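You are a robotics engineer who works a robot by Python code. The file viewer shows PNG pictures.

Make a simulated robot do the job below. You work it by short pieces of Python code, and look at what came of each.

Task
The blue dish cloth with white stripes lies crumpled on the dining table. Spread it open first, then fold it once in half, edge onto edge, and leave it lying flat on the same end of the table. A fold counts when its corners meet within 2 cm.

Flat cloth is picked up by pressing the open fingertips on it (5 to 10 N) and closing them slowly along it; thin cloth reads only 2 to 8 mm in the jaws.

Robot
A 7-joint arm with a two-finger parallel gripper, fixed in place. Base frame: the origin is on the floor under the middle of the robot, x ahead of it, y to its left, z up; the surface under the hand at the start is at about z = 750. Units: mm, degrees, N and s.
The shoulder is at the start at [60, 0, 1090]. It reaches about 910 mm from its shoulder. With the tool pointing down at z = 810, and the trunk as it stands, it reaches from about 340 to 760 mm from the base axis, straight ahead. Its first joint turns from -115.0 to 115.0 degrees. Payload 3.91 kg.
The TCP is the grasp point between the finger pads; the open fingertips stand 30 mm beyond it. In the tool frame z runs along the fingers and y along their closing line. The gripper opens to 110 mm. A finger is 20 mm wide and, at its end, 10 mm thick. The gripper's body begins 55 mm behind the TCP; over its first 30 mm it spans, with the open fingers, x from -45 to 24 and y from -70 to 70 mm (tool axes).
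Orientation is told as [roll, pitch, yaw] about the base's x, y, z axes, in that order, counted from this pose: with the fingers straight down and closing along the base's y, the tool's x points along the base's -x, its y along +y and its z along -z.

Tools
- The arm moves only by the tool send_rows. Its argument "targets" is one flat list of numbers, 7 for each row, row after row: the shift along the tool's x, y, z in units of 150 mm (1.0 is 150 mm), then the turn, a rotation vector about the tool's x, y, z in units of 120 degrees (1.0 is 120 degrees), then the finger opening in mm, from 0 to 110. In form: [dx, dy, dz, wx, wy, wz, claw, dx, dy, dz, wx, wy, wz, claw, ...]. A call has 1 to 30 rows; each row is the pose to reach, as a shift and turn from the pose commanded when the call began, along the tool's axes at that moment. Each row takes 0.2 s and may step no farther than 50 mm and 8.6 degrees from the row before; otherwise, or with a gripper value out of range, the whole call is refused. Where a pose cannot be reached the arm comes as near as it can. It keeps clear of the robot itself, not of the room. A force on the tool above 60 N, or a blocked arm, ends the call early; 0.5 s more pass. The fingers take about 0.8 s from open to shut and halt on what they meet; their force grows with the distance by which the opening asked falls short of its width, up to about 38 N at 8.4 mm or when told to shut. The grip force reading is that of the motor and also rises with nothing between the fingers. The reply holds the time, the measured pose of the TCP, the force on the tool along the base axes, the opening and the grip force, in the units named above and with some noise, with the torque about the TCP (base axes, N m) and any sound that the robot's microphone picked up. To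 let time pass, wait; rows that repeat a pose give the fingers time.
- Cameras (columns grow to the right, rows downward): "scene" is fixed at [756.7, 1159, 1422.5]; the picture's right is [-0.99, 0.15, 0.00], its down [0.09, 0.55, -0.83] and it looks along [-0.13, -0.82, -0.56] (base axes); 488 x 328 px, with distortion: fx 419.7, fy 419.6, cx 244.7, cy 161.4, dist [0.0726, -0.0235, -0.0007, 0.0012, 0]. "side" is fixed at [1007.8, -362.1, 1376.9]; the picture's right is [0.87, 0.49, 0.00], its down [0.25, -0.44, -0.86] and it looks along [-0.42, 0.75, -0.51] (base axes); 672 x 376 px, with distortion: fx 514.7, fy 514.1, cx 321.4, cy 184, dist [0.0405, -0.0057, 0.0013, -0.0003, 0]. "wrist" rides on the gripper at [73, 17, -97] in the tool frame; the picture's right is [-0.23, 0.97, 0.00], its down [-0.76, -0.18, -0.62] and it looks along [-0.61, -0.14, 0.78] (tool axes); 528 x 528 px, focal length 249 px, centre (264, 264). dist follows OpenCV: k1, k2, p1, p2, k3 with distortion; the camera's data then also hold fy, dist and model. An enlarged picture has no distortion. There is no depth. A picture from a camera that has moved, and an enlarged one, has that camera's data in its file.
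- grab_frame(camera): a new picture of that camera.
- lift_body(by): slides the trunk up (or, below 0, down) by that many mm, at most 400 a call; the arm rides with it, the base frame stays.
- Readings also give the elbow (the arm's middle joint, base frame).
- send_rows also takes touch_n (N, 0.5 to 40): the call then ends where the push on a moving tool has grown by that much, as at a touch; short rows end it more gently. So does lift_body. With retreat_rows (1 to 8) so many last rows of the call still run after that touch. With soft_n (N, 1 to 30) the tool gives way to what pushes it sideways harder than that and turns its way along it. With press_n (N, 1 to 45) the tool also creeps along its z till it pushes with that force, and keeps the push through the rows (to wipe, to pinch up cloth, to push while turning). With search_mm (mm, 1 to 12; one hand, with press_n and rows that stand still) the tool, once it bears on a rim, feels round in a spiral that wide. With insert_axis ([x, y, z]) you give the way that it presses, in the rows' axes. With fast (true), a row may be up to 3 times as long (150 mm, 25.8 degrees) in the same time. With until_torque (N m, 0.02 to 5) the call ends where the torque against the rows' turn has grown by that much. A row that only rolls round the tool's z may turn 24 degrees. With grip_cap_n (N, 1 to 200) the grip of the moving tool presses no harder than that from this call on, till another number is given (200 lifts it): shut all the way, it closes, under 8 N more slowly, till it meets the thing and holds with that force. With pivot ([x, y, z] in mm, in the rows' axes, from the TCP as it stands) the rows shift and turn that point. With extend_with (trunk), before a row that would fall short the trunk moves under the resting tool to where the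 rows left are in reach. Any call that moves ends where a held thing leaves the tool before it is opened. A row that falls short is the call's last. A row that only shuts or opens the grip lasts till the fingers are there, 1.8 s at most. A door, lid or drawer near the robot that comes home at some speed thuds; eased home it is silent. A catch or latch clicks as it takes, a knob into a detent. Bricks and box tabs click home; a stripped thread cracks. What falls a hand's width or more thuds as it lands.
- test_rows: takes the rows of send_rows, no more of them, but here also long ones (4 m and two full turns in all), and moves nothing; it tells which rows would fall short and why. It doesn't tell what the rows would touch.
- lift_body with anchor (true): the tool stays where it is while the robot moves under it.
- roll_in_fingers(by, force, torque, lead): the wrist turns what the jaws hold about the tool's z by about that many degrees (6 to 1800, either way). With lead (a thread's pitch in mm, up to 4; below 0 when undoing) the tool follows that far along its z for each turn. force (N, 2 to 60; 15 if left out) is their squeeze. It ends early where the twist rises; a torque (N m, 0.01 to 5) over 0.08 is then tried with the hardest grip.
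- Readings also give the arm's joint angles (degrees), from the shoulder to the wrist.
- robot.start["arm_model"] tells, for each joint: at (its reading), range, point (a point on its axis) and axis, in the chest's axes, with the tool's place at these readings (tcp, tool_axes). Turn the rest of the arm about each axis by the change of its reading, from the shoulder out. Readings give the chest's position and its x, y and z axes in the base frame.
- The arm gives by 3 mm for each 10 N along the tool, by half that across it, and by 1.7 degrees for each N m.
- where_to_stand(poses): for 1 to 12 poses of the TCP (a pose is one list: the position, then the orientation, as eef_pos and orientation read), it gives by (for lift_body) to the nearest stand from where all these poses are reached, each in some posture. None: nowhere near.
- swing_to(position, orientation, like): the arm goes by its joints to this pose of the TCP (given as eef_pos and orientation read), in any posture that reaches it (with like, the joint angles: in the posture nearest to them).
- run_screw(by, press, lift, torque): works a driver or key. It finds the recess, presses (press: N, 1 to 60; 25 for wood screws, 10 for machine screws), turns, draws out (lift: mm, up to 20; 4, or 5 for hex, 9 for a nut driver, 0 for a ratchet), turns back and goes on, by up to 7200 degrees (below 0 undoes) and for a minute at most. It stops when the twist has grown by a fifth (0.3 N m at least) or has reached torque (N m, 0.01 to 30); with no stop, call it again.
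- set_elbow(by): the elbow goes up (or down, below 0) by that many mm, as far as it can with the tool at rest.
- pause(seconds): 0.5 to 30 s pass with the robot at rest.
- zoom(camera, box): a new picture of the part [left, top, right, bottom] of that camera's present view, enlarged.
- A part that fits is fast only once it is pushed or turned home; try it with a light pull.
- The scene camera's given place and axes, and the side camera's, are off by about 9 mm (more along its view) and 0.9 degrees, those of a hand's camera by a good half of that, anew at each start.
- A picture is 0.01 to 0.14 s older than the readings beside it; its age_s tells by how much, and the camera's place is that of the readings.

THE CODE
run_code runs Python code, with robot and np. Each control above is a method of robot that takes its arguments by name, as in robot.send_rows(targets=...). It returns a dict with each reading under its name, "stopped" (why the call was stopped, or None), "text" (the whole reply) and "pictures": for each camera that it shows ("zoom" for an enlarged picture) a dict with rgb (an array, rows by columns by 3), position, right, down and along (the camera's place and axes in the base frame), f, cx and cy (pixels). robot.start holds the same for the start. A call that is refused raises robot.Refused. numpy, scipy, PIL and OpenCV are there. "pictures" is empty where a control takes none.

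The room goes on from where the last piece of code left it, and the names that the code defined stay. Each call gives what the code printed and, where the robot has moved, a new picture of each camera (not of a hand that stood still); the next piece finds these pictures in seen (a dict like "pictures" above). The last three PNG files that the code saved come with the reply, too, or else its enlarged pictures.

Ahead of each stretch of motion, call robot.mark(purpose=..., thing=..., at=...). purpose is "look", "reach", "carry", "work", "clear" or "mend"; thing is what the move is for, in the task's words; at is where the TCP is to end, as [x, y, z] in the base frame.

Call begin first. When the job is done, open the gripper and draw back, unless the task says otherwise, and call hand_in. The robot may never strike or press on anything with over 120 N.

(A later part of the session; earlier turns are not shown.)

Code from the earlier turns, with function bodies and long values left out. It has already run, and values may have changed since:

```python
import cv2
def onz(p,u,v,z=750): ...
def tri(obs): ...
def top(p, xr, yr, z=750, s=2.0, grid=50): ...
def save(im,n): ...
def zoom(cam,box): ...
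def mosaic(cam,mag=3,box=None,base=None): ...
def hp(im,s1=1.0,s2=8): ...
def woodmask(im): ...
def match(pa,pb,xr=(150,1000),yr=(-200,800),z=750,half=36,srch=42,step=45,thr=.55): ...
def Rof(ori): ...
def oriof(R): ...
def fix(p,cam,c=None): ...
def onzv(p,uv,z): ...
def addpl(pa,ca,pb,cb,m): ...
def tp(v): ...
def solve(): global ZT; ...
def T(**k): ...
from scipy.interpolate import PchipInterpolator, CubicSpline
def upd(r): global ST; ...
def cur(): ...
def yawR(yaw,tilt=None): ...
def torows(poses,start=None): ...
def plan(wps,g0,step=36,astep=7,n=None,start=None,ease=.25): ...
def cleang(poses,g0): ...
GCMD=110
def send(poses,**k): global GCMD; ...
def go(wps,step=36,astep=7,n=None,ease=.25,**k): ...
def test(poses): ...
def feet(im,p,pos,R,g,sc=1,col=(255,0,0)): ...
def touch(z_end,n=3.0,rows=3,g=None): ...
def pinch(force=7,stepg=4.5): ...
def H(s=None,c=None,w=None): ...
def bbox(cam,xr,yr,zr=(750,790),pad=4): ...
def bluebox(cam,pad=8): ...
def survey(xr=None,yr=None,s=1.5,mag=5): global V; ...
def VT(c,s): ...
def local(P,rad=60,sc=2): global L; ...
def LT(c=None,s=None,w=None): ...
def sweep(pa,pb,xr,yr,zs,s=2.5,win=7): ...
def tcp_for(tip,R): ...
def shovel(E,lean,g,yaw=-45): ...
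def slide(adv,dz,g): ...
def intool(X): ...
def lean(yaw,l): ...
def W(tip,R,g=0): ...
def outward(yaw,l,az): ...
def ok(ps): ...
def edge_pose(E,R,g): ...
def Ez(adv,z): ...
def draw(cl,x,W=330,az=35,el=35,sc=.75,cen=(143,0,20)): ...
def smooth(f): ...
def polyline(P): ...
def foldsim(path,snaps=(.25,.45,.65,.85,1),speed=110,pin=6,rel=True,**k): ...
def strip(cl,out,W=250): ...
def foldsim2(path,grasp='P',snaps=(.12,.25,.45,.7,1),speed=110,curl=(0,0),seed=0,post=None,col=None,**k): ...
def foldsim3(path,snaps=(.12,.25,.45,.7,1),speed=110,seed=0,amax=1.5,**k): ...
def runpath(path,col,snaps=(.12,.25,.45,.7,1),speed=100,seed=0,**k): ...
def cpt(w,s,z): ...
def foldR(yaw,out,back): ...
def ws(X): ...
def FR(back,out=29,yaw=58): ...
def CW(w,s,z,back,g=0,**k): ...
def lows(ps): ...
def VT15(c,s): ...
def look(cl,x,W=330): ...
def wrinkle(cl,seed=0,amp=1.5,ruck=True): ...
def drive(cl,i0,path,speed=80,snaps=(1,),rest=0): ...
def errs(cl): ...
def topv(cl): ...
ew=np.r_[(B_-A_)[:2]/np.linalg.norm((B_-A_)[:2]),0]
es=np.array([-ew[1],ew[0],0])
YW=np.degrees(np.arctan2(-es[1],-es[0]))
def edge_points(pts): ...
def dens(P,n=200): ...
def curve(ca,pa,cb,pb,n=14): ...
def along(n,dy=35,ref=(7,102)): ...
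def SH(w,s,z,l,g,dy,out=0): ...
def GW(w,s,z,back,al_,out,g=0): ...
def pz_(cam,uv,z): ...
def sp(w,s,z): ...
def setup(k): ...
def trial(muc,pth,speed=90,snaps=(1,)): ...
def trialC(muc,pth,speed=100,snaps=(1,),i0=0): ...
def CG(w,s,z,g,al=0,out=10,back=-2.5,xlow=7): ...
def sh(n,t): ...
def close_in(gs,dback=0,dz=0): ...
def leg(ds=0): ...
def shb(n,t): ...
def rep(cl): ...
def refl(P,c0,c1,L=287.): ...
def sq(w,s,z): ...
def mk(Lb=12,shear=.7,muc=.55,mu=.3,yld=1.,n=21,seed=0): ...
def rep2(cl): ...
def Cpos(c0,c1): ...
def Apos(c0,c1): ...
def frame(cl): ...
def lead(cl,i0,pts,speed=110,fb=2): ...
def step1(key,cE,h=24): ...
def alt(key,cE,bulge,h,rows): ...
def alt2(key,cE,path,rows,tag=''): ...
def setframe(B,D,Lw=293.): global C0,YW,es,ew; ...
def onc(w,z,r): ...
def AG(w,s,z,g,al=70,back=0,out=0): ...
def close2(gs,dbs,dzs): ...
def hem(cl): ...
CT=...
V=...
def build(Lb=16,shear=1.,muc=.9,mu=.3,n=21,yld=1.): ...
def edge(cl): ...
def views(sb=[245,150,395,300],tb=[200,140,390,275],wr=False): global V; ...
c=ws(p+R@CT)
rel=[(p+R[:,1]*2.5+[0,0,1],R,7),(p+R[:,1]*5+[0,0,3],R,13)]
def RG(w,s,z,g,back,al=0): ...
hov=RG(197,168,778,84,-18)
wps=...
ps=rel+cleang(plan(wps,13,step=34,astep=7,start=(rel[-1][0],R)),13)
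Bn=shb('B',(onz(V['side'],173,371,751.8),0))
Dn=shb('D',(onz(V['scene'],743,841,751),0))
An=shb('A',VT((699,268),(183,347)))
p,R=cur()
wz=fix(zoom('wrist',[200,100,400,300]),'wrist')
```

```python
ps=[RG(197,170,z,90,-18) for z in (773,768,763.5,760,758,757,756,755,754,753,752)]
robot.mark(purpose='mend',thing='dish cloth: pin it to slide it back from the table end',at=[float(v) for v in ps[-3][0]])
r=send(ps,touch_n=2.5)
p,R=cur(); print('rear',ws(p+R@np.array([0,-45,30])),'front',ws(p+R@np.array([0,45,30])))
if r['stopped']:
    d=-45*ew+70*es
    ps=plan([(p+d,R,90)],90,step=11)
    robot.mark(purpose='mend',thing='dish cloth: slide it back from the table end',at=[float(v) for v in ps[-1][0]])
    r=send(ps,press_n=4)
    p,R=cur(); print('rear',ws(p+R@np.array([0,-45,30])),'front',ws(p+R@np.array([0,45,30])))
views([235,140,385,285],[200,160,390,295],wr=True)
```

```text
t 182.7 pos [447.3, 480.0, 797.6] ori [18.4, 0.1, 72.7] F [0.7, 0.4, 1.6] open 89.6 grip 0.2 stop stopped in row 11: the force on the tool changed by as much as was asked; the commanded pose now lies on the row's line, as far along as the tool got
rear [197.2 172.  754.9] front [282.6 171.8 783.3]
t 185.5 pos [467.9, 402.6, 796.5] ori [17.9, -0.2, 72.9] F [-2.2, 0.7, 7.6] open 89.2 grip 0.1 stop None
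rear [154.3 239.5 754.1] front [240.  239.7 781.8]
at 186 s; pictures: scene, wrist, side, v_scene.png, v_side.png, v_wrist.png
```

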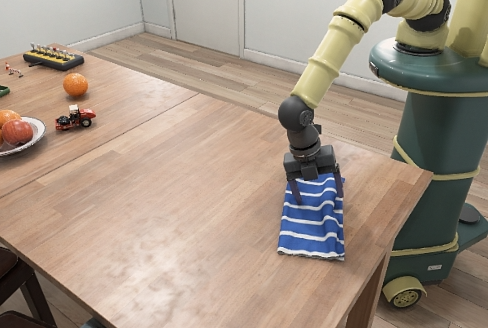

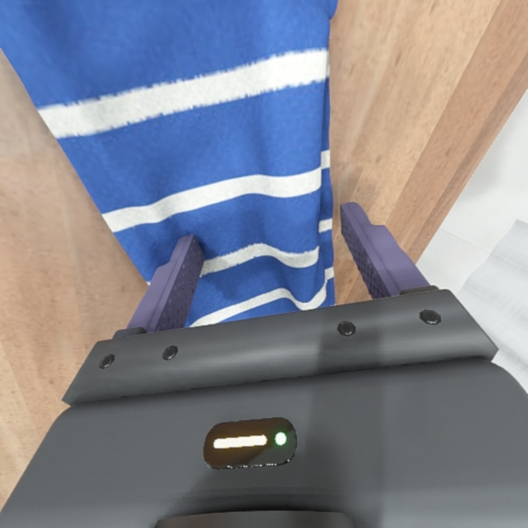

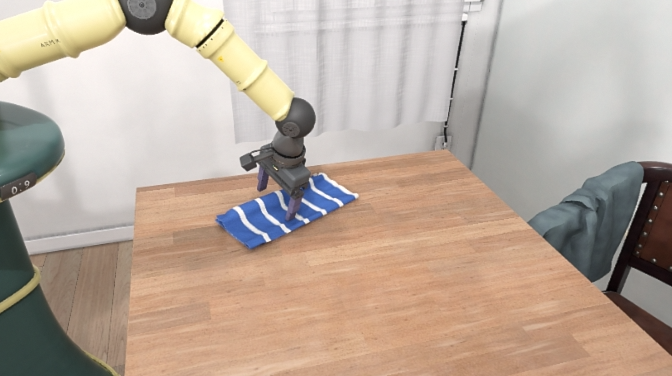

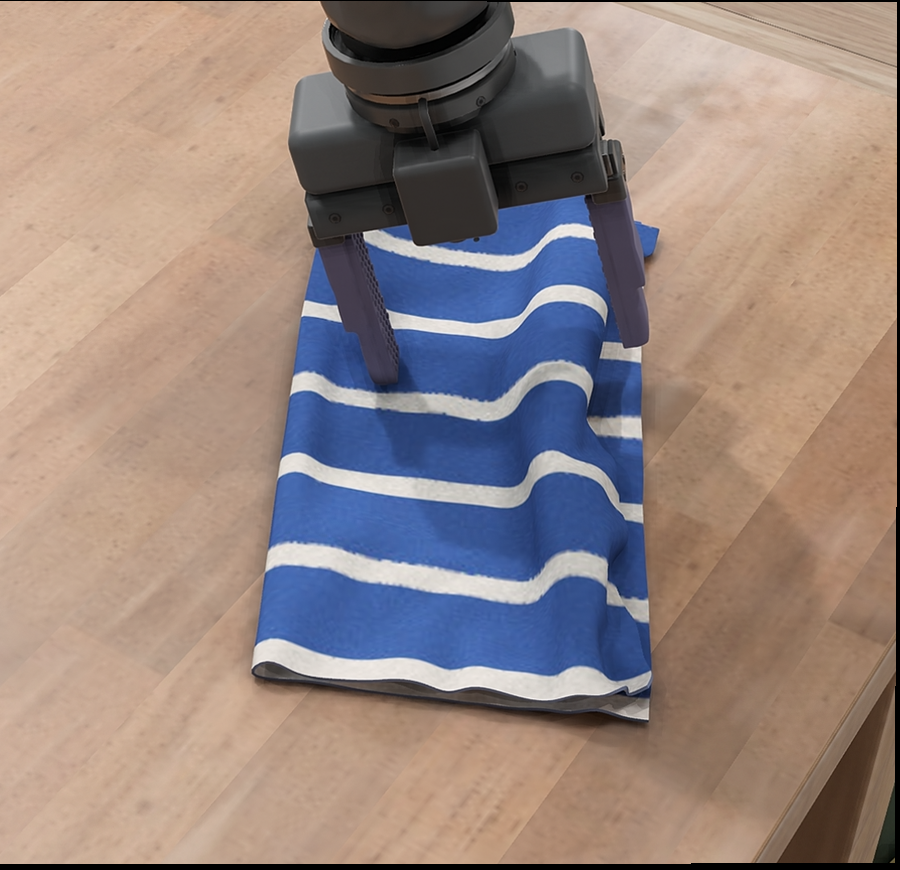

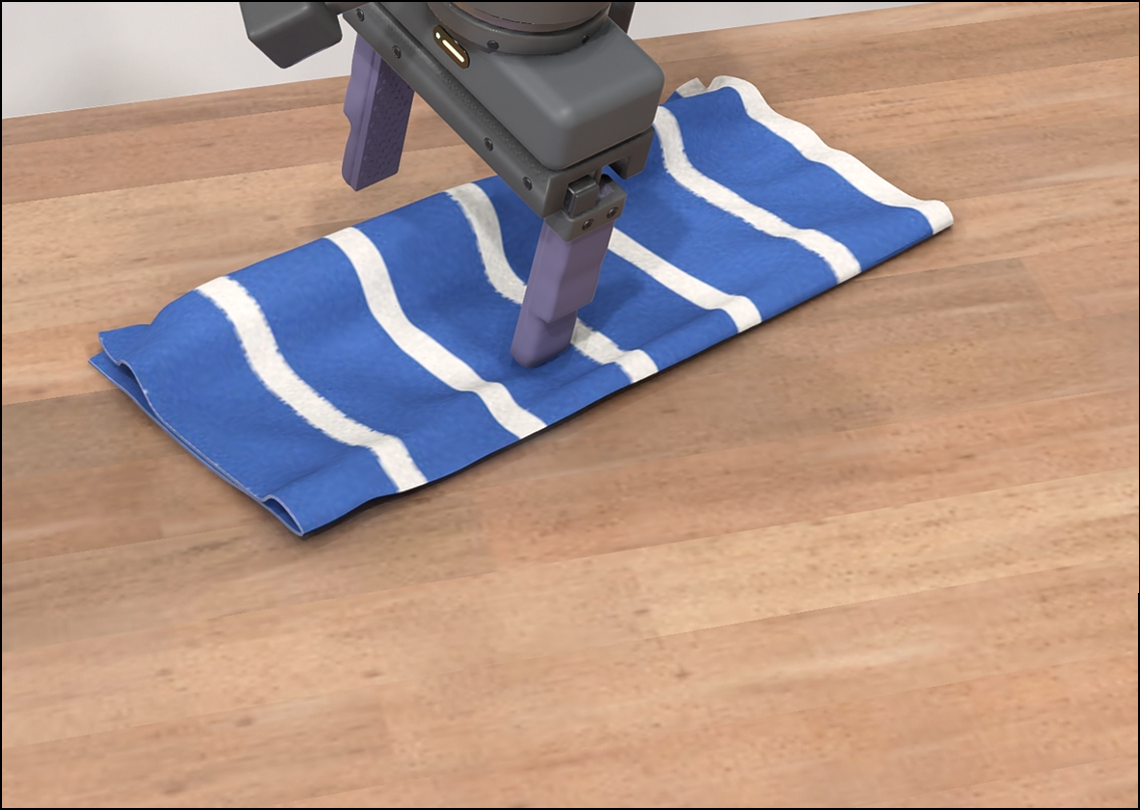

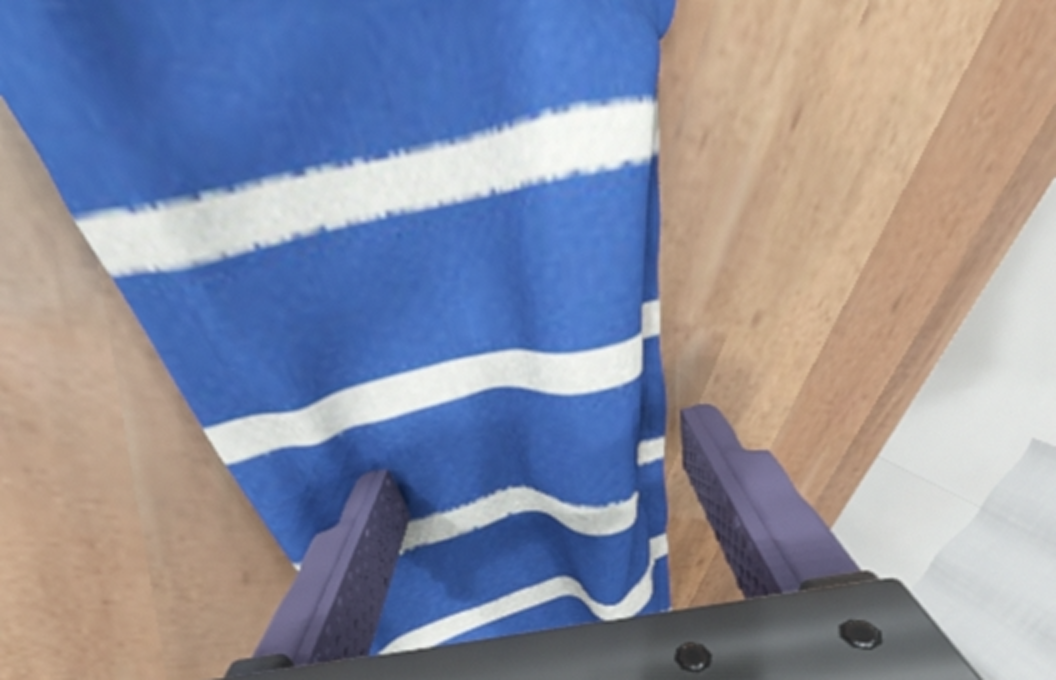

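```python
Bn=shb('B',(onz(V['side'],88,361,751.8),0)); Dn=shb('D',(onz(V['scene'],649,722,752.5),0)); An=shb('A',VT((659,227),(98,332)))
setframe(Bn,Dn); print(YW, ws(An)); p,R=cur(); print('rear',ws(p+R@np.array([0,-45,30])),'front',ws(p+R@np.array([0,45,30])))
def stroke(fpts,dz=0,dg=3.4):
    """rear finger stays; the front pad's low edge runs through fpts (w,z)"""
    p,R=cur(); g0=GCMD; re=p+R@np.array([0,-g0/2,30.]); fr=p+R@np.array([0,g0/2,30.])
    t0_=np.arcsin((fr-re)[2]/g0); zc=re[2]-8*max(0,np.sin(t0_))+dz; yaw=np.degrees(np.arctan2(R[1,0],R[0,0]))+180
    wr_=ws(re)[0]; P=np.array([ws(fr)[[0,2]]]+list(fpts),float)
    d=np.r_[0,np.cumsum(np.linalg.norm(np.diff(P,axis=0),axis=1))]; n=int(np.ceil(d[-1]/dg/1.15))
    Q=PchipInterpolator(d,P)(np.linspace(0,d[-1],n+1)); geo=[]
    for w_,z_ in Q:
        t=np.arctan2(z_-zc,w_-wr_+8); zr=zc+8*max(0,np.sin(t)); g=np.hypot(w_-wr_,z_-zr)
        Rr=FR(-np.degrees(t),0,yaw); geo.append((np.r_[re[:2],zr]-Rr@np.array([0,-g/2,30.]),Rr,g))
    gs=[g0]+[q[2] for q in geo[1:]]; last=g0
    for i in range(1,len(gs)):
        if abs(gs[i]-last)<3.1: gs[i]=last
        last=gs[i]
    return [(geo[min(i+1,n)][0],geo[min(i+1,n)][1],gs[i]) for i in range(n+1)]
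ps=stroke([(272,774.5),(262,769.5),(251,764)],dz=1)
for q in ps: print([ws(q[0]+q[1]@np.array([0,y*q[2]/2,30.])).round(1) for y in (-1,1)],round(q[2],1))
```

```text
B [369.9 308.8 751.8] [253.8 358.3 751.8] 0
D [462.3 584.8 752.5] [247.1  67.3 752.5] 0
A [365.1 320.3 755.9] [261.8 348.7 755.9] [0.3, 0.3]
71.49278603810416 [301.3 281.6 755.9]
rear [196.3 170.  754.1] front [281.9 172.2 781.8]
[array([194.5, 169.9, 754.4]), array([280.8, 172.1, 779.9])] 90.0
[array([194.7, 169.9, 754.4]), array([277.9, 172. , 777.7])] 86.4
[array([194.7, 169.9, 754.3]), array([274.9, 171.9, 775.7])] 83.1
[array([194.6, 169.9, 754.2]), array([271.9, 171.8, 773.9])] 79.7
[array([194.6, 169.9, 754.1]), array([268.7, 171.8, 772.3])] 76.4
[array([194.6, 169.9, 754.1]), array([265.5, 171.7, 770.7])] 72.9
[array([194.6, 169.9, 754. ]), array([262.3, 171.6, 769.1])] 69.4
[array([194.6, 169.9, 754. ]), array([259.1, 171.5, 767.5])] 65.9
[array([194.6, 169.9, 753.9]), array([255.9, 171.4, 765.9])] 62.5
[array([194.6, 169.9, 753.8]), array([252.7, 171.4, 764.3])] 59.0
[array([196.3, 170. , 754.1]), array([251. , 171.3, 764. ])] 55.6
at 186 s; pictures: none, as the robot has not moved
```

```python
if ok(ps):
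    robot.mark(purpose='mend',thing='dish cloth: roll the ridge back so the top edge lies out',at=[float(v) for v in ps[-1][0]])
    r=send(ps); p,R=cur(); g=r['opening']; print('rear',ws(p+R@np.array([0,-g/2,30])),'front',ws(p+R@np.array([0,g/2,30])))
    views([235,140,385,285],[200,160,390,295])
    local(cpt(260,170,762),rad=55)
    save(V['scene']['rgb'],'v_scene.png'); save(V['side']['rgb'],'v_side.png'); save(L['wrist']['rgb'],'w.png')
```

```text
11 every row is in reach
t 188.4 pos [478.1, 397.6, 787.3] ori [10.0, 0.1, 72.7] F [-1.8, 0.0, 6.1] open 55.0 grip 0.1 stop None
rear [196.7 172.1 753. ] front [250.9 173.2 762.5]
at 188 s; pictures: scene, wrist, side, v_scene.png, v_side.png, w.png
```

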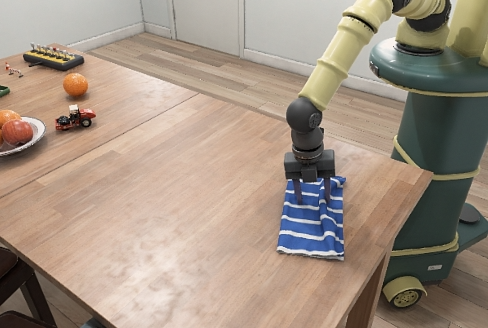

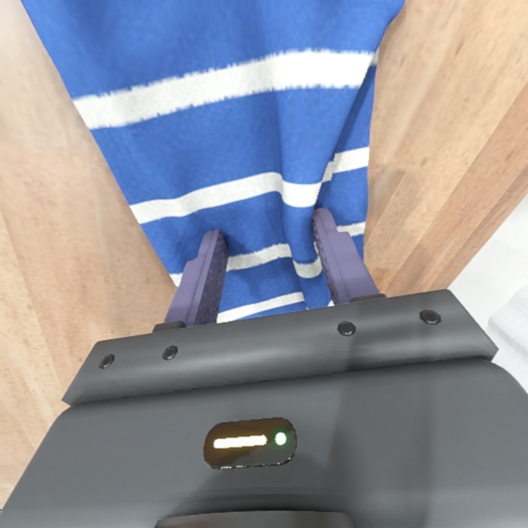

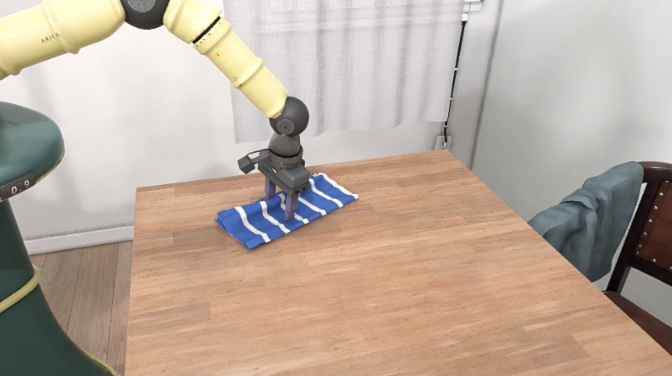

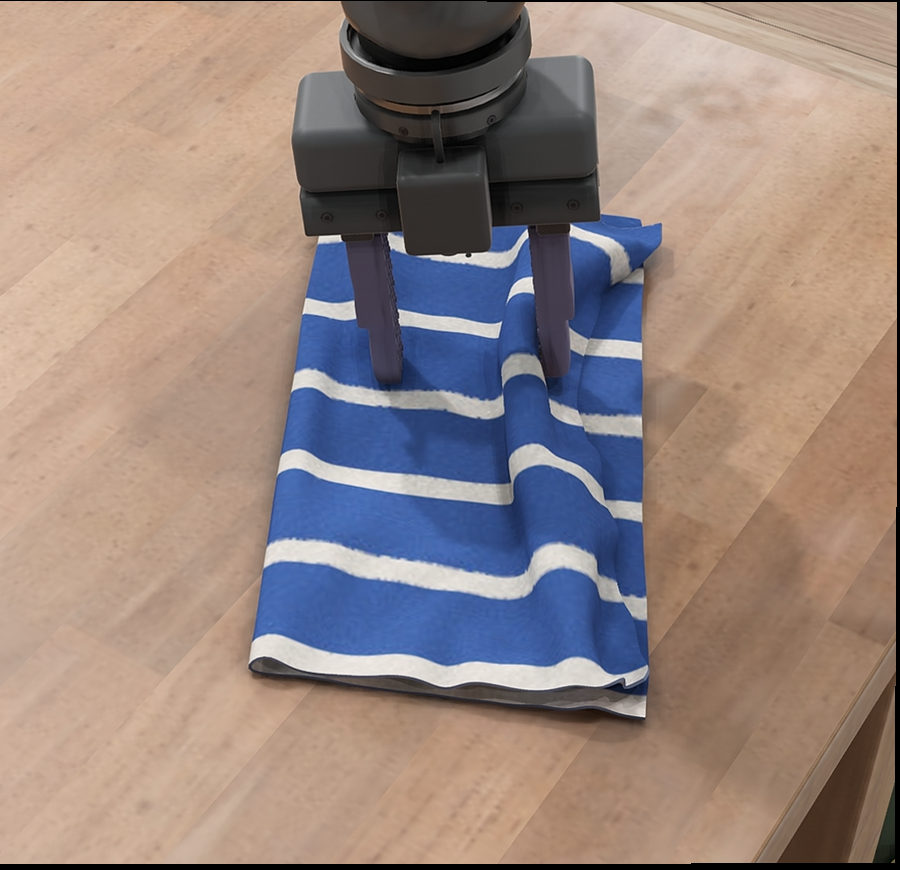

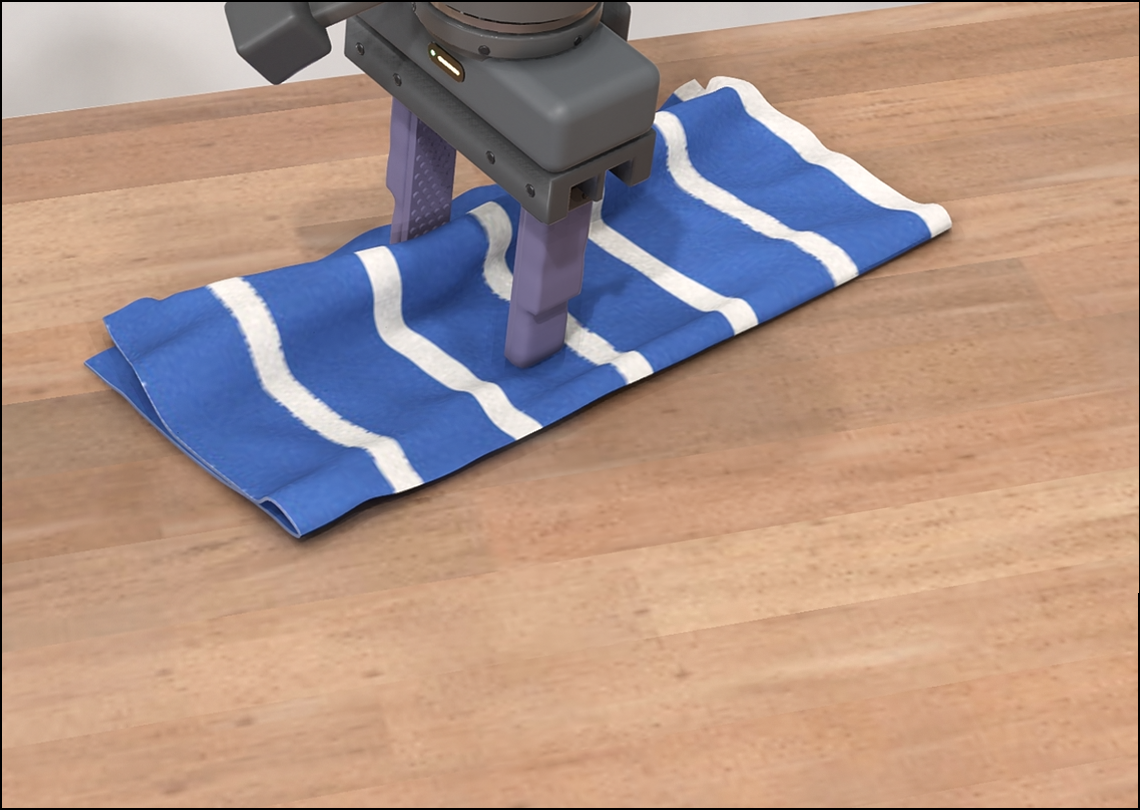

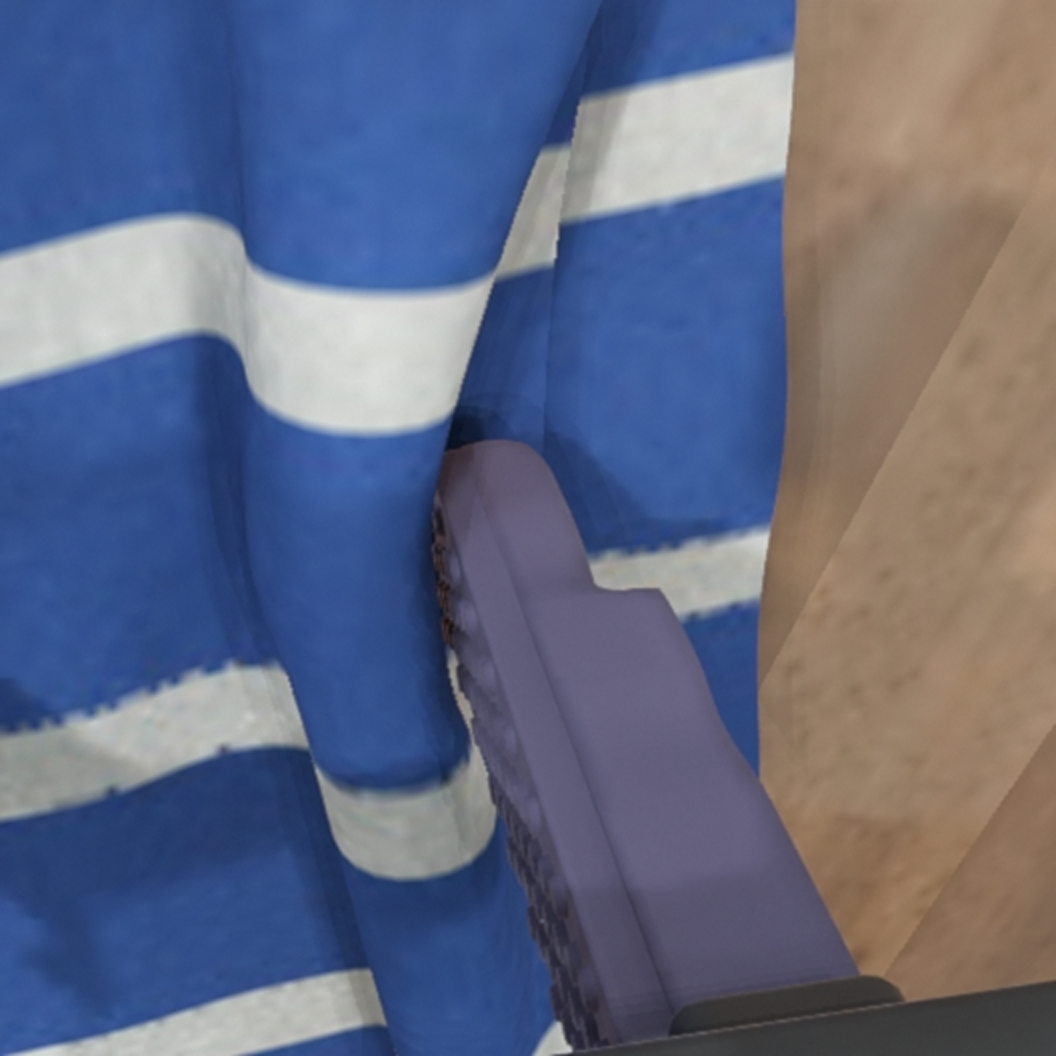

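```python
p,R=cur(); g=GCMD; re=p+R@np.array([0,-g/2,30.]); yaw=r['orientation'][2]
ps=[]
for t in (7.5,4.5,2,0,0,0):
    Rr=FR(-t,0,yaw); zr=re[2]-8*np.sin(np.radians(10))+8*np.sin(np.radians(t))+(10-t)/10*.9
    ps.append((np.r_[re[:2],zr]-Rr@np.array([0,-g/2,30.]),Rr,g))
robot.mark(purpose='mend',thing='dish cloth: press the top edge with the front finger',at=[float(v) for v in ps[-1][0]])
r=send(ps); p,R=cur(); print('rear',ws(p+R@np.array([0,-g/2,30])),'front',ws(p+R@np.array([0,g/2,30])))
def split(r):
    p,R=cur(); F=np.array(r['wrist_force']); T=np.array(r['ft_torque']); Tt=T-np.cross(R[:,2]*.030,F); a=(r['opening']/2+4)/1000
    yh=R[:,1]; m=Tt@np.cross(yh,[0,0,1.]); print('F',F,'front %.1f rear %.1f'%((F[2]+m/a)/2,(F[2]-m/a)/2),'along',round(F@yh,1))
split(r)
local(cpt(260,170,758),rad=45)
```

```text
t 189.8 pos [472.7, 399.4, 781.9] ori [0.5, -0.1, 72.9] F [-0.3, 0.7, 2.4] open 55.5 grip 0.0 stop None
rear [196.7 171.7 751.7] front [252.4 173.1 752.1]
F [-0.3  0.7  2.4] front 0.2 rear 2.2 along 0.5
at 190 s; pictures: scene, wrist, side, l_scene.png, l_side.png, l_wrist.png
```

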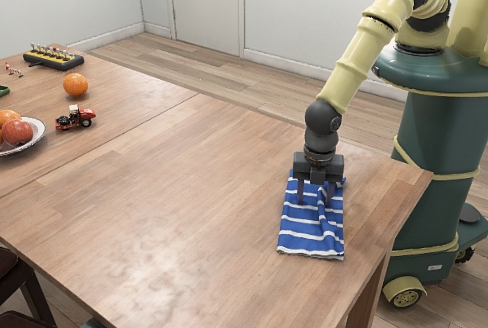

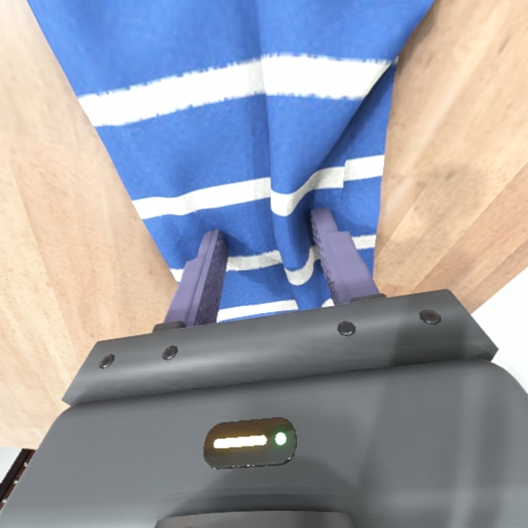

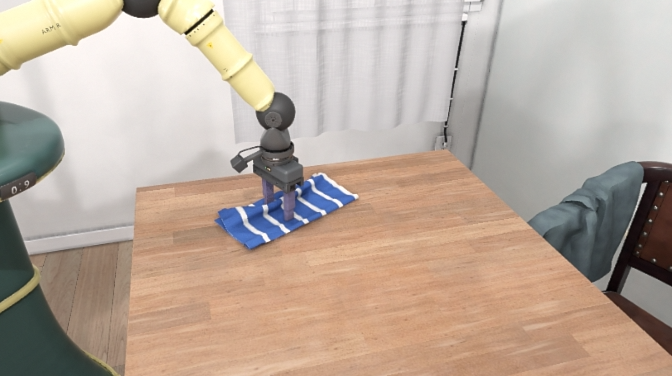

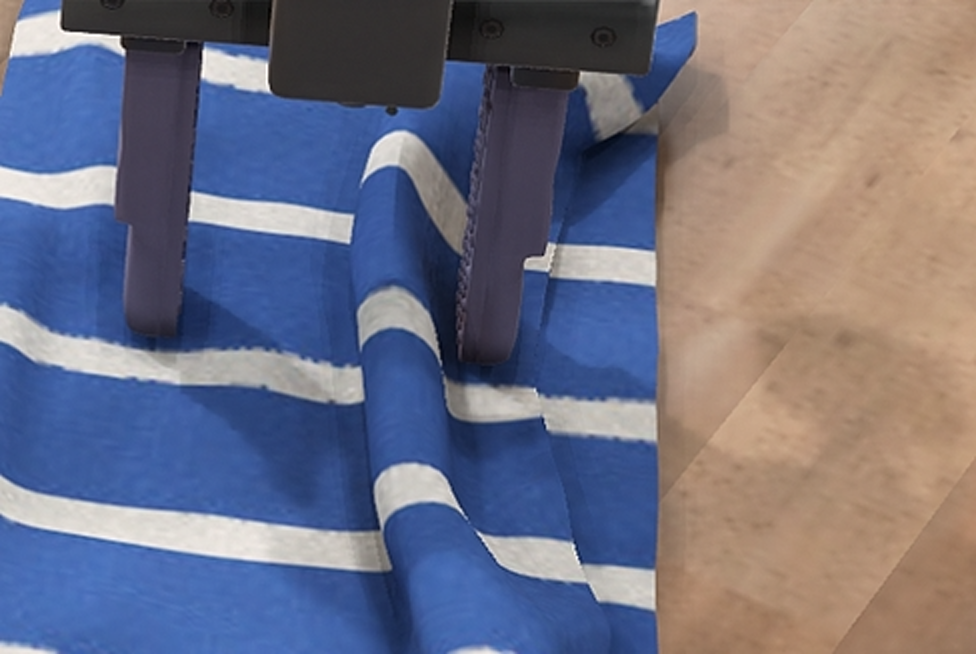

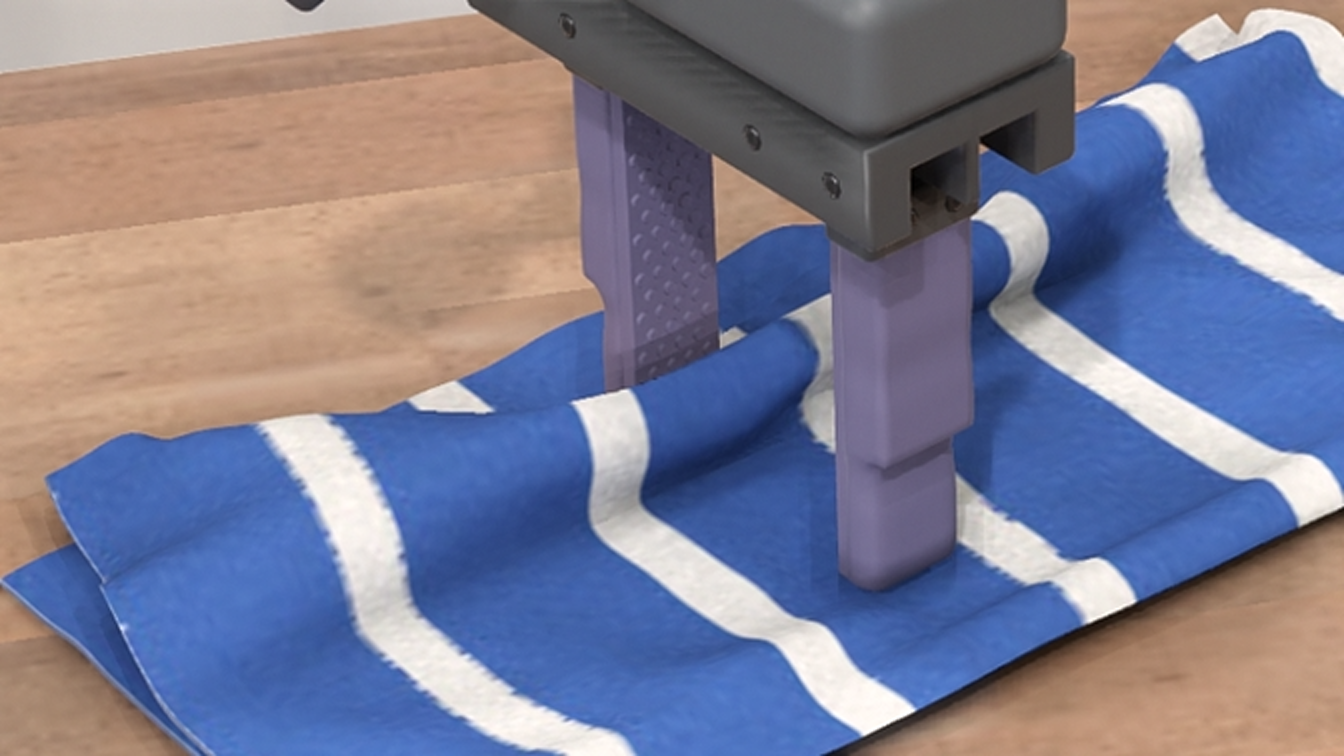

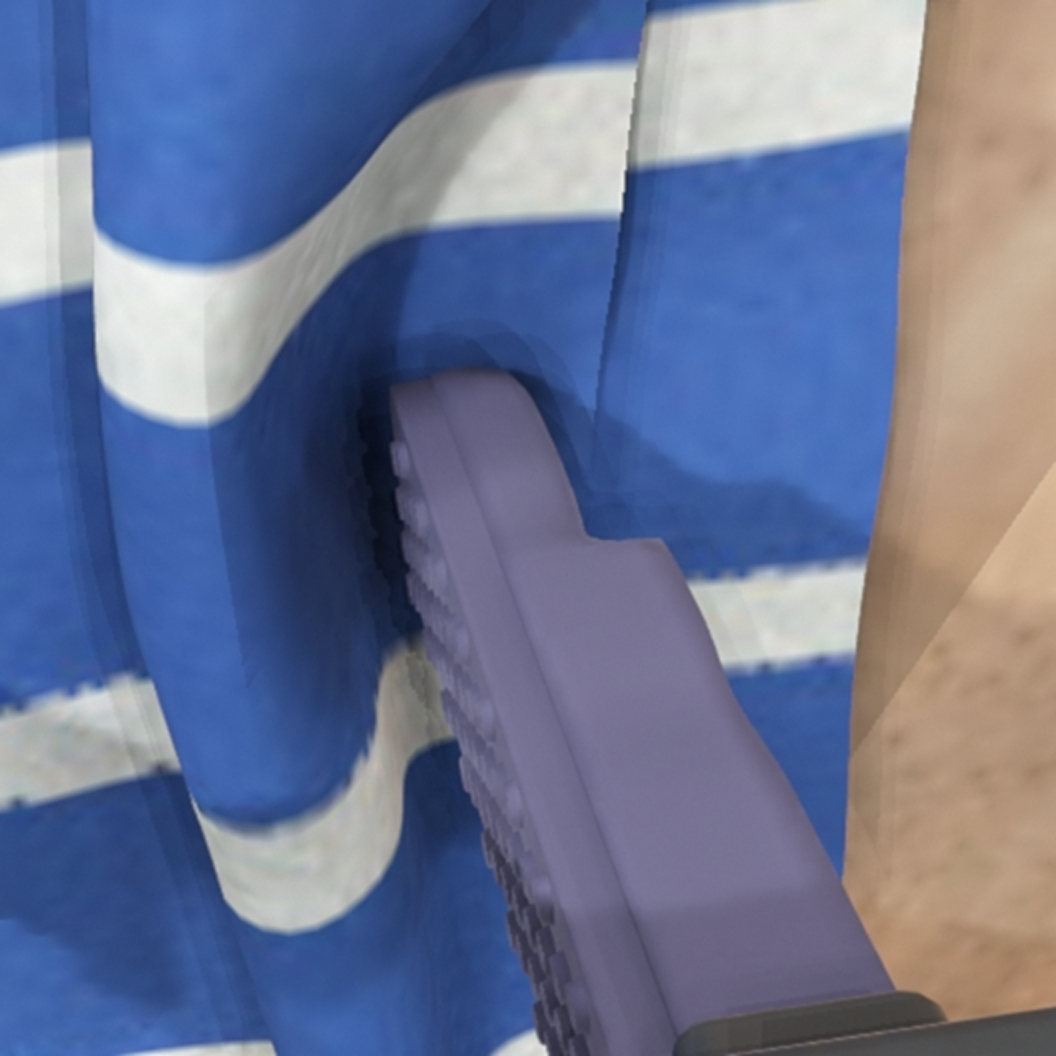

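```python
ps=close2([g+3.5*i for i in (1,2,3,4)],[.7],[-.4])
ps=[(ps[0][0]-ps[0][1][:,1]*1.75,ps[0][1],ps[0][2])]+ps
robot.mark(purpose='mend',thing='dish cloth: smooth the top layer out to the edge',at=[float(v) for v in ps[-1][0]])
r=send(ps); p,R=cur(); g=GCMD; print('rear',ws(p+R@np.array([0,-g/2,30])),'front',ws(p+R@np.array([0,g/2,30]))); split(r)
local(cpt(260,170,758),rad=55)
```

```text
t 191.3 pos [466.4, 400.9, 781.7] ori [0.0, -0.2, 73.0] F [1.4, -0.2, 5.2] open 70.0 grip 0.2 stop None
rear [195.9 172.  751.7] front [265.5 173.8 751.7]
F [ 1.4 -0.2  5.2] front 3.7 rear 1.5 along -1.4
at 191 s; pictures: scene, wrist, side, l_scene.png, l_side.png, l_wrist.png
```

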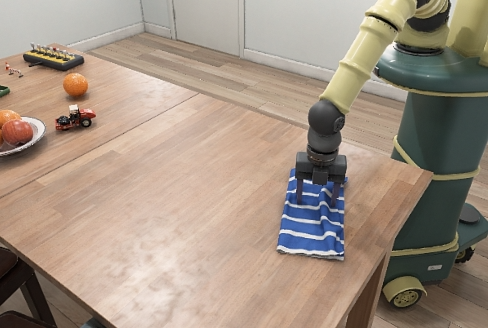

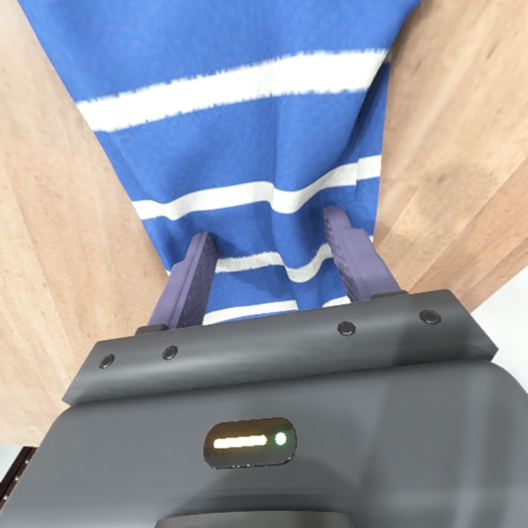

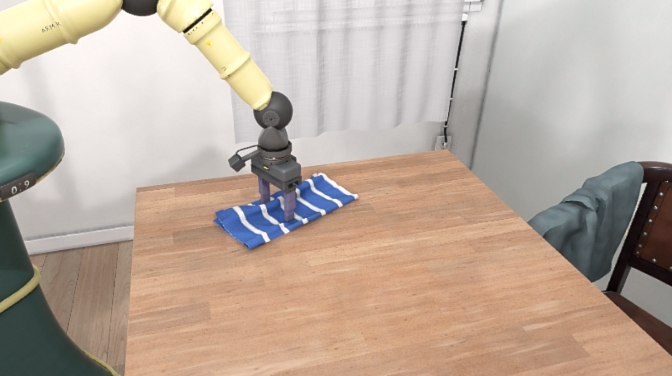

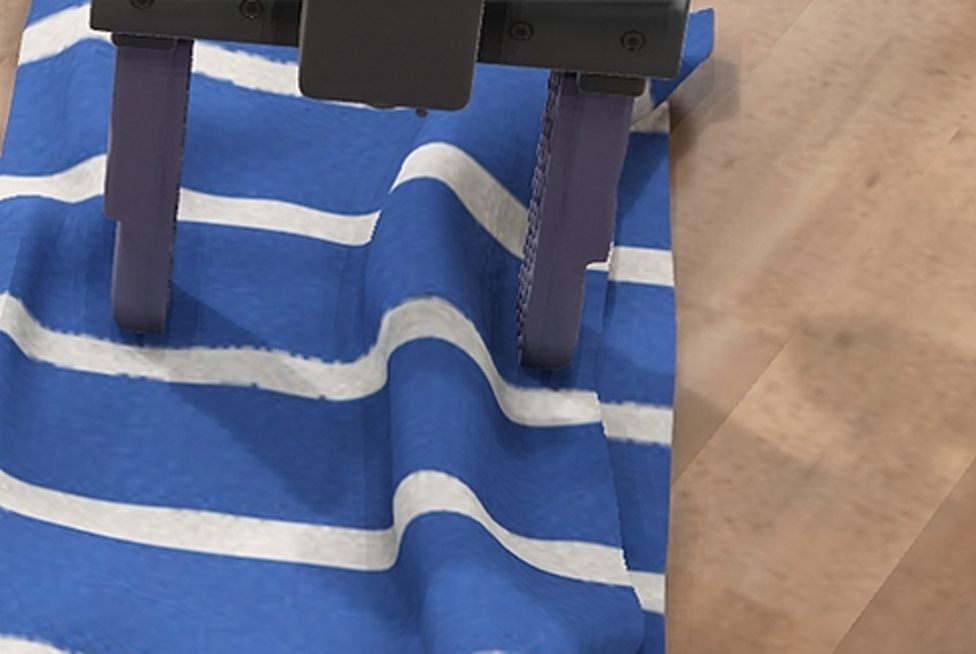

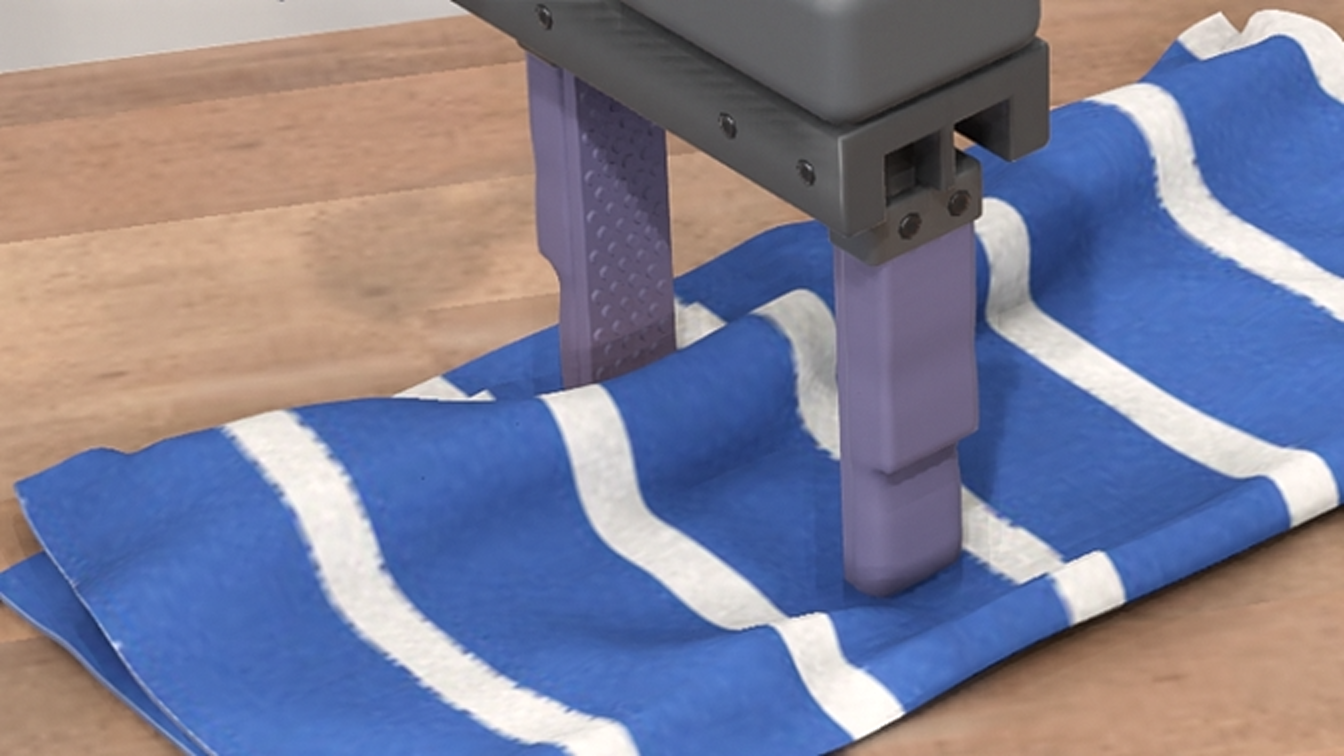

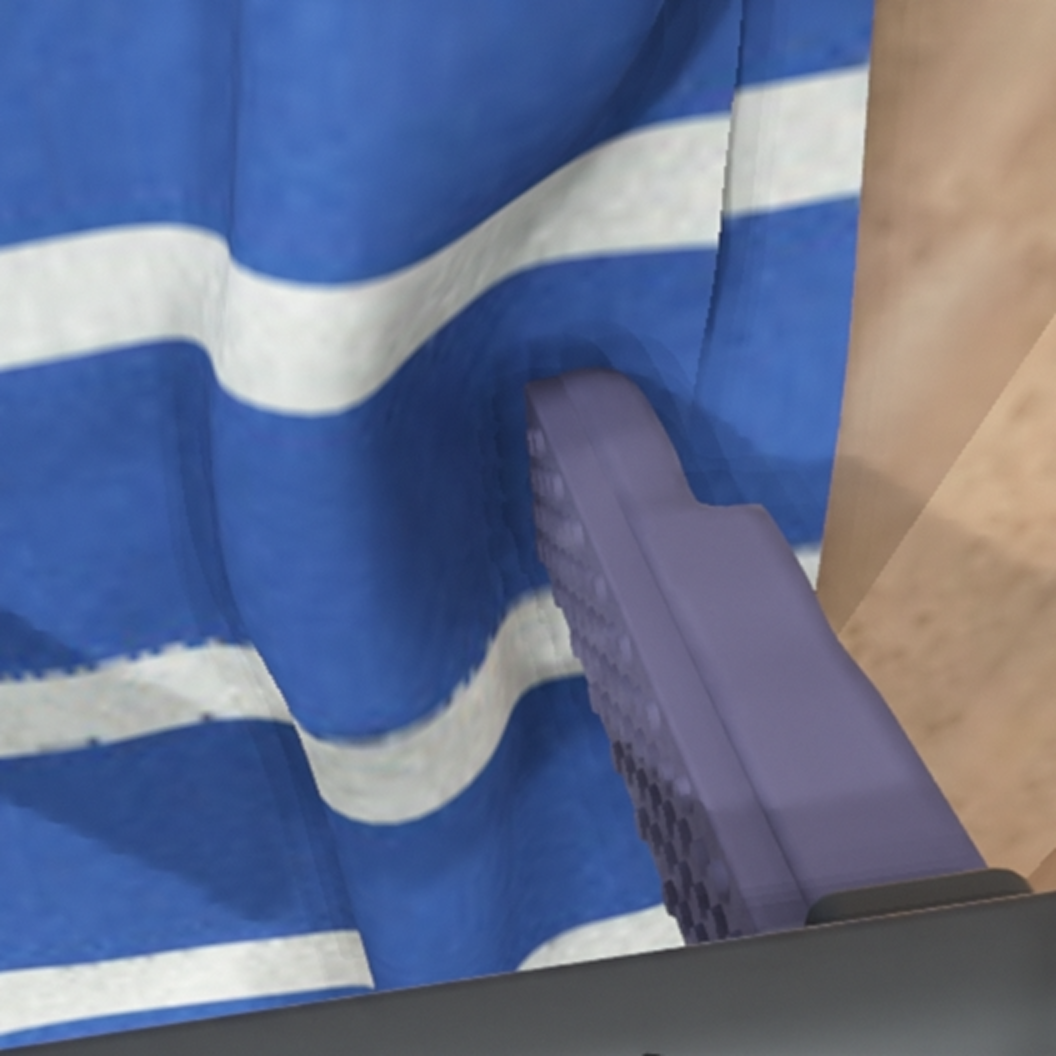

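```python
ps=close2([g+3.5*i for i in range(1,7)],[-.55],[-.3])
ps=[(ps[0][0]-ps[0][1][:,1]*1.75,ps[0][1],ps[0][2])]+ps
robot.mark(purpose='mend',thing='dish cloth: smooth the top layer out to the edge',at=[float(v) for v in ps[-1][0]])
r=send(ps); p,R=cur(); g=GCMD; print('rear',ws(p+R@np.array([0,-g/2,30])),'front',ws(p+R@np.array([0,g/2,30]))); split(r)
views([235,140,385,285],[200,160,390,295],wr=True)
```

```text
t 192.9 pos [458.1, 404.7, 781.9] ori [0.3, 0.0, 72.5] F [1.4, -0.3, 5.4] open 90.3 grip 0.1 stop None
rear [194.7 171.3 751.7] front [285.3 172.9 752.1]
F [ 1.4 -0.3  5.4] front 3.4 rear 2.0 along -1.4
at 193 s; pictures: scene, wrist, side, v_scene.png, v_side.png, v_wrist.png
```

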